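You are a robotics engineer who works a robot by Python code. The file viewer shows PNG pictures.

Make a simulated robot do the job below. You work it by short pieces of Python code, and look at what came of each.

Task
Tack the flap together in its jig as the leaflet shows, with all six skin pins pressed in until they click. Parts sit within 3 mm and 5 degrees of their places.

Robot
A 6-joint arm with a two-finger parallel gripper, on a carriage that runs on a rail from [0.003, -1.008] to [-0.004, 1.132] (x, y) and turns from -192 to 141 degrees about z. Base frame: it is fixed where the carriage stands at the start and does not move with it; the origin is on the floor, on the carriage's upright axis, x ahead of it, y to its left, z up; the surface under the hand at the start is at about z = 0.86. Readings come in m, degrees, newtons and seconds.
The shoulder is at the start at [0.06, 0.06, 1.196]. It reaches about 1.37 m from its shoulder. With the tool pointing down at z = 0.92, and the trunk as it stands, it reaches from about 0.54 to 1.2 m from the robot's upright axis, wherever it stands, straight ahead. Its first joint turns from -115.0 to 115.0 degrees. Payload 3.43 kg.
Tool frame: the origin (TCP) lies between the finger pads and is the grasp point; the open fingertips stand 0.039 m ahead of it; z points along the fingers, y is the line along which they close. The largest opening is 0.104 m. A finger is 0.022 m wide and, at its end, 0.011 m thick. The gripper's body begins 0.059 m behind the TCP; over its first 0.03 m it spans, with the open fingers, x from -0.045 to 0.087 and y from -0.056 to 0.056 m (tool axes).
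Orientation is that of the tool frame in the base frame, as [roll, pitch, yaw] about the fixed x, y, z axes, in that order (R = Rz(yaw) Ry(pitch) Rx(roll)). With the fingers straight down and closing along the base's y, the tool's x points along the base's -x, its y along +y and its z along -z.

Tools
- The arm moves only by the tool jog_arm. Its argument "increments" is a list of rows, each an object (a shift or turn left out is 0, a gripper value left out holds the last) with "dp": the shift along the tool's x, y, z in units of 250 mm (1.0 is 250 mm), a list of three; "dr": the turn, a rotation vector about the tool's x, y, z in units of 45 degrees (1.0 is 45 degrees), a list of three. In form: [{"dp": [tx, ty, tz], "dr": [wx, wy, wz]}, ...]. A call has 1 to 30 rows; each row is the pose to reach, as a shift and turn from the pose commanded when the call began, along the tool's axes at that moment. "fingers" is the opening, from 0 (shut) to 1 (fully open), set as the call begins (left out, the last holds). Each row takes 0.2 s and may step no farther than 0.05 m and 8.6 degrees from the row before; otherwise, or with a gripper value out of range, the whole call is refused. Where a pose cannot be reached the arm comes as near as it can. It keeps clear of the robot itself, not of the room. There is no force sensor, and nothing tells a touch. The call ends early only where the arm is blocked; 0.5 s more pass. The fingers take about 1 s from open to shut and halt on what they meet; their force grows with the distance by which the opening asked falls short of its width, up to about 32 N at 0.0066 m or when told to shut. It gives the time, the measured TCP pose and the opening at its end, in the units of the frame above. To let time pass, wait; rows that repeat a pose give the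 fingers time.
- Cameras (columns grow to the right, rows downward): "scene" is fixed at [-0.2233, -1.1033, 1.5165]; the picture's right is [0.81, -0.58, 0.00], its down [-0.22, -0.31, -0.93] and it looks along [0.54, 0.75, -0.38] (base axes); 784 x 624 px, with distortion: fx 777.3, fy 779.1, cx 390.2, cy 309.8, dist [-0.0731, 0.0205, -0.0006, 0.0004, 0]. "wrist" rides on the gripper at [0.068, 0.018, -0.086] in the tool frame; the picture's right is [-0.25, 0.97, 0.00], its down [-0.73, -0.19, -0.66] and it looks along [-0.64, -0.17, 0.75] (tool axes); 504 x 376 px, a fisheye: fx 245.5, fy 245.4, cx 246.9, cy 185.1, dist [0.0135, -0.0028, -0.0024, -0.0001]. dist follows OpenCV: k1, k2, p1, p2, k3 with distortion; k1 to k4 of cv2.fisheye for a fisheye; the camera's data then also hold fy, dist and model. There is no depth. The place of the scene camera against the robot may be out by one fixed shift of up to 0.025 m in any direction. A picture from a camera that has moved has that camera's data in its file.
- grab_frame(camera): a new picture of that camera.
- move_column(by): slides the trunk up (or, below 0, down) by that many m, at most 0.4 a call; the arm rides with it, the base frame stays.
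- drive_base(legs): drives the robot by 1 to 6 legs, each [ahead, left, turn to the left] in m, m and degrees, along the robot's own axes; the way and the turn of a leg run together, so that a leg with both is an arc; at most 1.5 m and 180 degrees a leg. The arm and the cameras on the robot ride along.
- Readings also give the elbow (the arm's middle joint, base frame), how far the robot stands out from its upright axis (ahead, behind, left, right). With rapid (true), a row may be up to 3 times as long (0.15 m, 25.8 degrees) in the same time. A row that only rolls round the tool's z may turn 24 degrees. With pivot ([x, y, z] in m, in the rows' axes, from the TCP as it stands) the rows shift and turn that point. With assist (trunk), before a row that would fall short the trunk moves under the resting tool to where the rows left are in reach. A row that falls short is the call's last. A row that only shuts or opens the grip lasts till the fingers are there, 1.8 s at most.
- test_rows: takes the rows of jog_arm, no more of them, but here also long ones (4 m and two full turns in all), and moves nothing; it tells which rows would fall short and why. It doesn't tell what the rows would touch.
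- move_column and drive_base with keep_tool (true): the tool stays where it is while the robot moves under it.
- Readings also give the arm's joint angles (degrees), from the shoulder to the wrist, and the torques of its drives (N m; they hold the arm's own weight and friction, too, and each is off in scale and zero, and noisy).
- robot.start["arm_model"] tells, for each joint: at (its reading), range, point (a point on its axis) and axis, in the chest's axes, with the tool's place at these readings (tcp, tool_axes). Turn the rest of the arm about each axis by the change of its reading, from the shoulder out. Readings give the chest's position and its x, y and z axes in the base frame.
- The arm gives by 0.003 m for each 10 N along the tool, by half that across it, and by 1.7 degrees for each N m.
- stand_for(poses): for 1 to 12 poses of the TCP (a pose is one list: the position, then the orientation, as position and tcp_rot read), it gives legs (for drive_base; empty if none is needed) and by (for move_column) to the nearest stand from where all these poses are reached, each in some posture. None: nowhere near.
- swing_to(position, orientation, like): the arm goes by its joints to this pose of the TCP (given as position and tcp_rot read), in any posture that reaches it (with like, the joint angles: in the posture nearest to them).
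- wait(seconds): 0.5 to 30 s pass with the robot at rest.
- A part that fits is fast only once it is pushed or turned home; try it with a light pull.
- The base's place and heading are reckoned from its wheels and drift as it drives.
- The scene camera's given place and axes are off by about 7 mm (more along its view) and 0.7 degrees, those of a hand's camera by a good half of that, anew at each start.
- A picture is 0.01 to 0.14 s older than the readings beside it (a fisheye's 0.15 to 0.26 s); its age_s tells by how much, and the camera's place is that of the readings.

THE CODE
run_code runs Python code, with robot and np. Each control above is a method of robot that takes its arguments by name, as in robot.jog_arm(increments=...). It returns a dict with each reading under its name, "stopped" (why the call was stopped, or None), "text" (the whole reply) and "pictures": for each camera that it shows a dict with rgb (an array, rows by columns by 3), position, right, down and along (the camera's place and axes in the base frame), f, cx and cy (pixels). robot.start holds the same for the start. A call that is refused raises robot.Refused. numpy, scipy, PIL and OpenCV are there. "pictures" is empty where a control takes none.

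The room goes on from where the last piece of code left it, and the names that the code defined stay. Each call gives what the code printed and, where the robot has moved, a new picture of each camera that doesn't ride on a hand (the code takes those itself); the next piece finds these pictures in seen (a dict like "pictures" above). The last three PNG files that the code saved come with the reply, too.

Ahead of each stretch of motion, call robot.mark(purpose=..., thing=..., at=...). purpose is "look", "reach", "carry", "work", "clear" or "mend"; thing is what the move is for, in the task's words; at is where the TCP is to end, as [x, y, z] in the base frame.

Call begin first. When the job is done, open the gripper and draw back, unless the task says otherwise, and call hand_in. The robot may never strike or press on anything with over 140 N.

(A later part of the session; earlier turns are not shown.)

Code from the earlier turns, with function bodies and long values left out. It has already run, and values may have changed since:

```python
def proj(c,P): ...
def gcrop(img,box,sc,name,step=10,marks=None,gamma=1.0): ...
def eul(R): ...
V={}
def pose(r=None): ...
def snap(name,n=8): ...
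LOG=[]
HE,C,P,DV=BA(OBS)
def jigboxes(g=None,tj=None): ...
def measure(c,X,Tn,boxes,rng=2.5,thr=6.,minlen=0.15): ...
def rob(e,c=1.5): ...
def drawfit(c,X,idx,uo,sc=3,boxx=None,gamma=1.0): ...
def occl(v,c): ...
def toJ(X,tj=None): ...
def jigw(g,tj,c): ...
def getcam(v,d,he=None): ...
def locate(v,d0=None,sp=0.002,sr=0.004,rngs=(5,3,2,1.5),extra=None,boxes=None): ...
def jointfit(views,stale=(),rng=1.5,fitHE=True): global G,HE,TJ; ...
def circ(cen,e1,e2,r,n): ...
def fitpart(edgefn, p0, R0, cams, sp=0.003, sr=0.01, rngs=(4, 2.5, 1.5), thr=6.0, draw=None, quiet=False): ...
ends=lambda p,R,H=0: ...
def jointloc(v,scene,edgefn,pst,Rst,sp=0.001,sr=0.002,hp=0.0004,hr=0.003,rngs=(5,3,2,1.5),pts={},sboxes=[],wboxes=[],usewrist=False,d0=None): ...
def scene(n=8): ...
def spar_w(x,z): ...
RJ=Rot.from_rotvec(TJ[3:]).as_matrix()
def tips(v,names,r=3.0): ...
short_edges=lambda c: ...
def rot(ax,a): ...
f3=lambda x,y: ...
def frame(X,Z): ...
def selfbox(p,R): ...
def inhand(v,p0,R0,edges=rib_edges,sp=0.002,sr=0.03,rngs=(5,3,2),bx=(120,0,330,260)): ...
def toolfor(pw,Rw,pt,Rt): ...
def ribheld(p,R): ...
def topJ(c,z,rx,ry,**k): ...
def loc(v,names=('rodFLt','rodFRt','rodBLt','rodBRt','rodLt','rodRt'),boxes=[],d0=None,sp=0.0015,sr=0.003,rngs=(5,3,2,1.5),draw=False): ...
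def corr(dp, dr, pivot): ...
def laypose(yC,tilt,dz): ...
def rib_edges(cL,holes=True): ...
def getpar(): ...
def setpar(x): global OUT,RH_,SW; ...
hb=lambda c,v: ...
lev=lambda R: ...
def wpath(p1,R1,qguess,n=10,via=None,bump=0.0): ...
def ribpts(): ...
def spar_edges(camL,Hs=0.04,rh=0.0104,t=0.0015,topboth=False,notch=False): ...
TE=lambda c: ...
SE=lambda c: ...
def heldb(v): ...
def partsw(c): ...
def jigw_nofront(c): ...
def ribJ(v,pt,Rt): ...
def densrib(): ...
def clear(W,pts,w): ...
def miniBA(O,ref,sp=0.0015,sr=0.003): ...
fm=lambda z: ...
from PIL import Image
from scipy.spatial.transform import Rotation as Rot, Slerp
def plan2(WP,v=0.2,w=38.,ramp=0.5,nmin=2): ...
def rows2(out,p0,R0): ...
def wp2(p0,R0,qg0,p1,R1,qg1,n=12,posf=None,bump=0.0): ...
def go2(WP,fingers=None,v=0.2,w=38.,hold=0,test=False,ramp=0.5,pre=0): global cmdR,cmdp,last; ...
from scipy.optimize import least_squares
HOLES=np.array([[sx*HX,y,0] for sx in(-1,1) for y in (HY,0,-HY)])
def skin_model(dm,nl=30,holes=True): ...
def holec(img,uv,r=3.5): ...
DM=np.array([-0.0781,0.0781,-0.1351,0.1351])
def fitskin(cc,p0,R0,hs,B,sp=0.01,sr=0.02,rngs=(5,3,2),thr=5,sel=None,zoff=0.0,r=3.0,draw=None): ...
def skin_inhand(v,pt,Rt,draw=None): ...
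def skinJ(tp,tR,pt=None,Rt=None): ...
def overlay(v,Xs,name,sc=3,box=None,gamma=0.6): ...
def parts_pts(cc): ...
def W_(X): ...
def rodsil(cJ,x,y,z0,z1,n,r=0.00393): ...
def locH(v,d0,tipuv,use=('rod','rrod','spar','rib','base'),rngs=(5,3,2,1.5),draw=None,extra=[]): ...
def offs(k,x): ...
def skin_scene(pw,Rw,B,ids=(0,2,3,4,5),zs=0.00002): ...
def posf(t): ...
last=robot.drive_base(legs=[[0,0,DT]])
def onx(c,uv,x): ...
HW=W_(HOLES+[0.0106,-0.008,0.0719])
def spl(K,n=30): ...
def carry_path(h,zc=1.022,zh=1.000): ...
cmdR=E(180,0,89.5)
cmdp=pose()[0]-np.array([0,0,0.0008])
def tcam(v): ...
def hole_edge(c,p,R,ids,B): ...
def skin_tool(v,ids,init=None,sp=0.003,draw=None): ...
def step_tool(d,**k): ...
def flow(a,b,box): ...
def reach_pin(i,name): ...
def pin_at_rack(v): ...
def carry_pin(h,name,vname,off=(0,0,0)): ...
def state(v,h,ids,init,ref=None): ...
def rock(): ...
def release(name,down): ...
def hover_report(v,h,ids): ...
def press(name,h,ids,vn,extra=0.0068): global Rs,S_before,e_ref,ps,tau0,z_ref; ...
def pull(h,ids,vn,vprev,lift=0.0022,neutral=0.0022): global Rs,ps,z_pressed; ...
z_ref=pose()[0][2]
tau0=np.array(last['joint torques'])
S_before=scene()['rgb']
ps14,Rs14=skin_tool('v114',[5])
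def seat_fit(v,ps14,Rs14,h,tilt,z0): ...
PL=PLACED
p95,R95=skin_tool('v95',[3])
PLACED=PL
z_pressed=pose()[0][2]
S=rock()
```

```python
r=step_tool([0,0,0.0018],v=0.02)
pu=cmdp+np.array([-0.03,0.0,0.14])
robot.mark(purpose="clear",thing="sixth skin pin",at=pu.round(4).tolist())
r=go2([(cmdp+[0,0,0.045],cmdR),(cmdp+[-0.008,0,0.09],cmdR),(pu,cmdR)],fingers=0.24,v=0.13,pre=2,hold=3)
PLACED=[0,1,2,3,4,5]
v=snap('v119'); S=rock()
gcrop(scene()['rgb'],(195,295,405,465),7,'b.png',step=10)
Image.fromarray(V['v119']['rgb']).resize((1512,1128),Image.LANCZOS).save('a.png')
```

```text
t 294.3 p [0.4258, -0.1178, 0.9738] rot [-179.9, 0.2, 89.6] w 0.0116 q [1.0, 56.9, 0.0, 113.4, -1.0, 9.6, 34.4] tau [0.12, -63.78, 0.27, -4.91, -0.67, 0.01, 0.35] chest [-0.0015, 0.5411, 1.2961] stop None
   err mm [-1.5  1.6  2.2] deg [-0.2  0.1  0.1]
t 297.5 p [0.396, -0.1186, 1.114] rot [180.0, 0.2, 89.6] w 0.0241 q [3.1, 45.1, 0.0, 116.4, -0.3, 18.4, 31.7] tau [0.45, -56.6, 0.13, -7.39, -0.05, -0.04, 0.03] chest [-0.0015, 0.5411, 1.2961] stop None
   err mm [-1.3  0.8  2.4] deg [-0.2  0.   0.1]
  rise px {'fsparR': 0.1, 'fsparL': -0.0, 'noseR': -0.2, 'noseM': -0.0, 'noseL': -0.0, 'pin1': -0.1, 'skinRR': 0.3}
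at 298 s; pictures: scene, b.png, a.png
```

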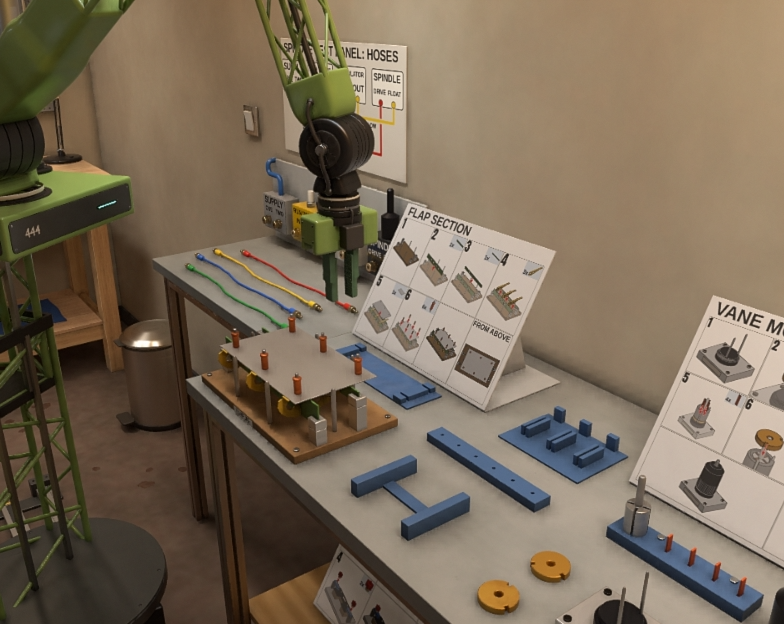

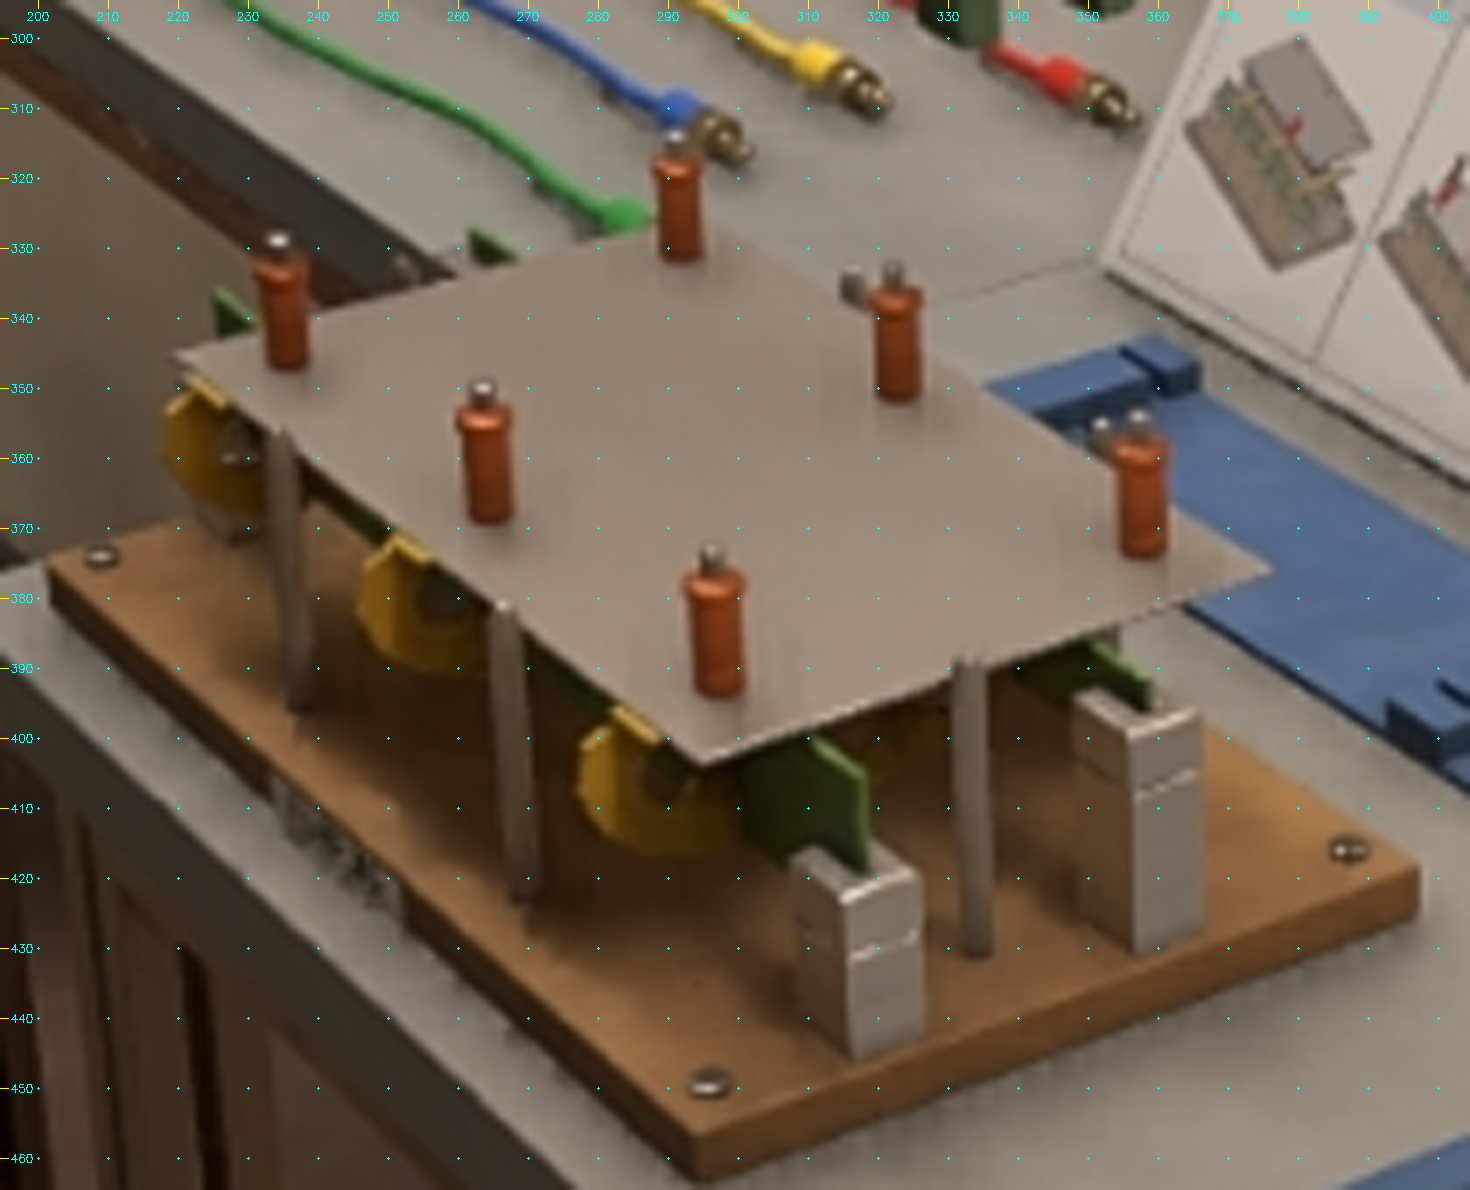

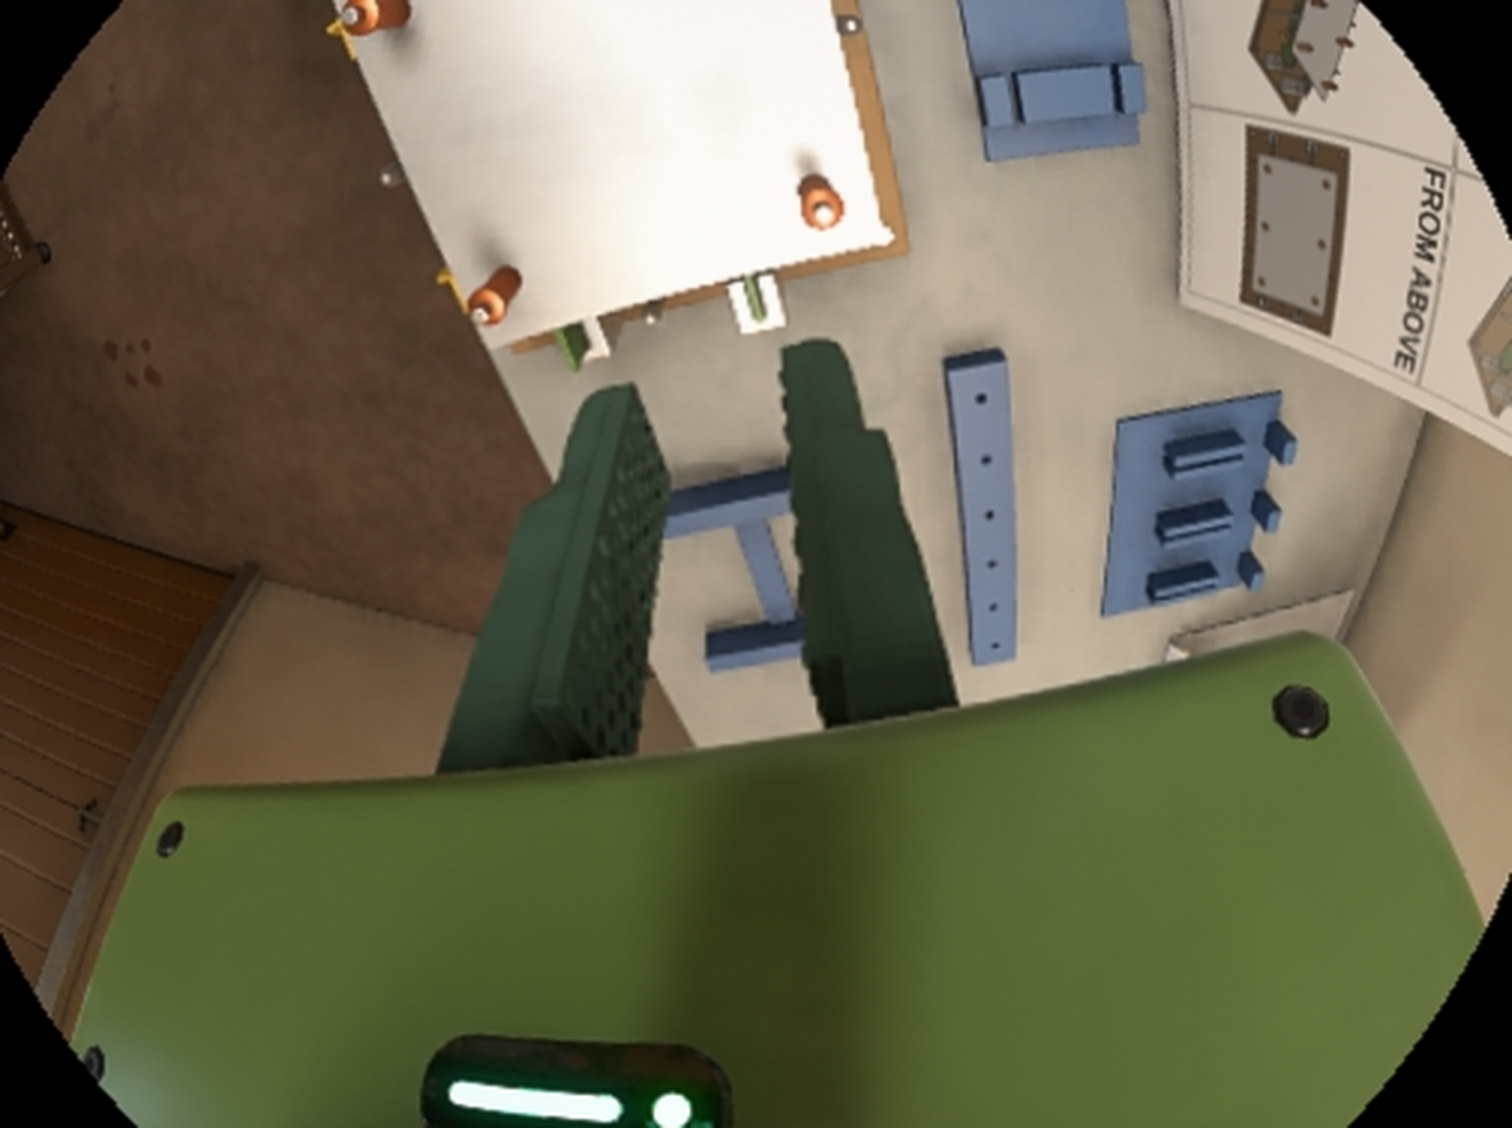

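```python
sF=dict(C['S']); sF['rgb']=scene()['rgb']
PB=[(HW[i],RJ,np.array([-0.009,-0.009,0]),np.array([0.009,0.009,0.038])) for i in range(6)]
p0=W_([0.0106,-0.008,0.0719])[0]; x=np.zeros(6)
def PR(x): return p0+[x[0],x[1],0],Rot.from_rotvec(x[2:5]).as_matrix()@RJ
for rng in (3,2,1.5):
    p,R=PR(x); X,T=skin_model(DM*1.01,60); idx,uo,n=measure(sF,X@R.T+p,T@R.T,PB,rng=rng,thr=5)
    o=least_squares(lambda x:np.r_[((proj(sF,X[idx]@PR(x)[1].T+PR(x)[0])-uo)*n).sum(1)/0.4,x[5]],x,loss='soft_l1',x_scale=1e-3); x=o.x
p,R=PR(x); print('skin centre J',(toJ(p[None])[0]*1000).round(1),eul(RJ.T@R).round(2))
f_=sF['rgb'].astype(float); og=np.clip((f_[...,0]-1.25*f_[...,1])/(f_.sum(2)+30)*6,0,1)
for i in range(6):
    b=p+R@(HOLES[i]*1.01); u0=proj(sF,b[None])[0]; u1=proj(sF,(b+[0,0,0.029])[None])[0]
    ys=np.arange(int(u1[1])-4,int(u0[1])+5); xs=np.arange(int(u0[0])-7,int(u0[0])+7)
    w=og[np.ix_(ys,xs)]; cy=(w.sum(1)*ys).sum()/w.sum()
    print(i,'orange centroid above the skin, mm: %.1f'%((u0[1]-cy)/(u0[1]-u1[1])*29))
S0_=LOG if False else None
print('ribs/spars against the state before pin 2:',{nm:flow(V_ref,sF['rgb'],bx) for V_ref in [S_before] for nm,bx in {'fsparR':(308,402,322,418),'rsparR':(350,386,362,397),'fsparL':(222,334,232,343),'rsparL':(259,325,270,333)}.items()})
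```

```text
skin centre J [11.1 -7.5 71.9] [ 0.08 -0.35  0.27]
0 orange centroid above the skin, mm: 17.7
1 orange centroid above the skin, mm: 15.7
2 orange centroid above the skin, mm: 15.7
3 orange centroid above the skin, mm: 14.7
4 orange centroid above the skin, mm: 14.9
5 orange centroid above the skin, mm: 15.2
ribs/spars against the state before pin 2: {'fsparR': array([-0.03, -0.06,  0.99]), 'rsparR': array([0.05, 0.02, 1.  ]), 'fsparL': array([-0.05,  0.04,  0.99]), 'rsparL': array([-0.03,  0.01,  1.  ])}
at 298 s; pictures: none, as the robot has not moved
```

```python
def gap(v,h,ids,placed):
    global PLACED
    PL=PLACED; PLACED=placed; p,R=skin_tool(v,ids,sp=0.002); PLACED=PL
    ct=tcam(v); b=p+R@HOLES[h]; cL=R.T@(ct['position']-b); a0=np.arctan2(cL[1],cL[0]); D=np.hypot(cL[0],cL[1])
    def model(q):
        dx,dy,g,r=q; X=[];T=[]
        for a in a0+np.radians(np.linspace(-60,60,13)): X.append([dx+r*np.cos(a),dy+r*np.sin(a),g]);T.append([-np.sin(a),np.cos(a),0])
        for sg in (1,-1):
            a=a0+sg*np.arccos(r/D)
            for z in np.linspace(0.003,0.016,8): X.append([dx+r*np.cos(a),dy+r*np.sin(a),z]);T.append([0,0,1.])
        return np.array(X)@R.T+b,np.array(T)@R.T
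    q=np.array([0,0,0,0.0056])
    for rng in (2.5,2,1.5):
        X,T=model(q); idx,uo,n=measure(ct,X,T,[],rng=rng,thr=4)
        o=least_squares(lambda q:np.r_[((proj(ct,model(q)[0][idx])-uo)*n).sum(1)/0.3,q[:2]/0.0003],q,loss='soft_l1',x_scale=1e-3); q=o.x
    print('   pin',h,'n',len(idx),'dx,dy,gap,r mm',(q*1000).round(2))
gap('v95',0,[3],[0]); gap('v105',1,[4,2],[0,1,3]); gap('v114',2,[5],[0,1,2,3,4]); gap('v119',2,[5],[0,1,2,3,4,5]); gap('v119',5,[5],[0,1,2,3,4,5])
```

```text
v95 n 69 hole pts 10 res 0.13 d [ 0.4 -0.6 -0.4] [-0.02 -0.06 -0.2 ] sd [0.16 0.28 0.61] normal [-0.0015 -0.0036 -1.    ]
   pin 0 n 29 dx,dy,gap,r mm [-0.11  0.34  0.27  5.7 ]
v105 n 60 hole pts 12 res 0.11 d [ 1.5 -0.4 -0.3] [-0.56 -0.08 -0.13] sd [0.34 0.14 0.63] normal [ 0.0012 -0.0104 -0.9999]
   pin 1 n 29 dx,dy,gap,r mm [ 0.09 -0.26  0.46  5.71]
v114 n 60 hole pts 11 res 0.12 d [ 0.1 -0.6 -0.3] [-0.65 -0.17 -0.1 ] sd [0.32 0.24 0.47] normal [-0.001  -0.0126 -0.9999]
   pin 2 n 29 dx,dy,gap,r mm [ 0.09 -0.27  0.26  5.69]
v119 n 72 hole pts 0 res 0.11 d [-0.  -0.3 -0.7] [-0.27 -0.05 -0.15] sd [0.31 0.49 0.61] normal [-0.0042 -0.0069 -1.    ]
   pin 2 n 29 dx,dy,gap,r mm [ 0.15 -0.33  0.97  5.76]
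v119 n 72 hole pts 0 res 0.11 d [-0.  -0.3 -0.7] [-0.27 -0.05 -0.15] sd [0.31 0.49 0.61] normal [-0.0042 -0.0069 -1.    ]
   pin 5 n 29 dx,dy,gap,r mm [0.   0.   0.83 5.84]
at 298 s; pictures: none, as the robot has not moved
```

Request:
hand_in()

```text
Handed in.
```

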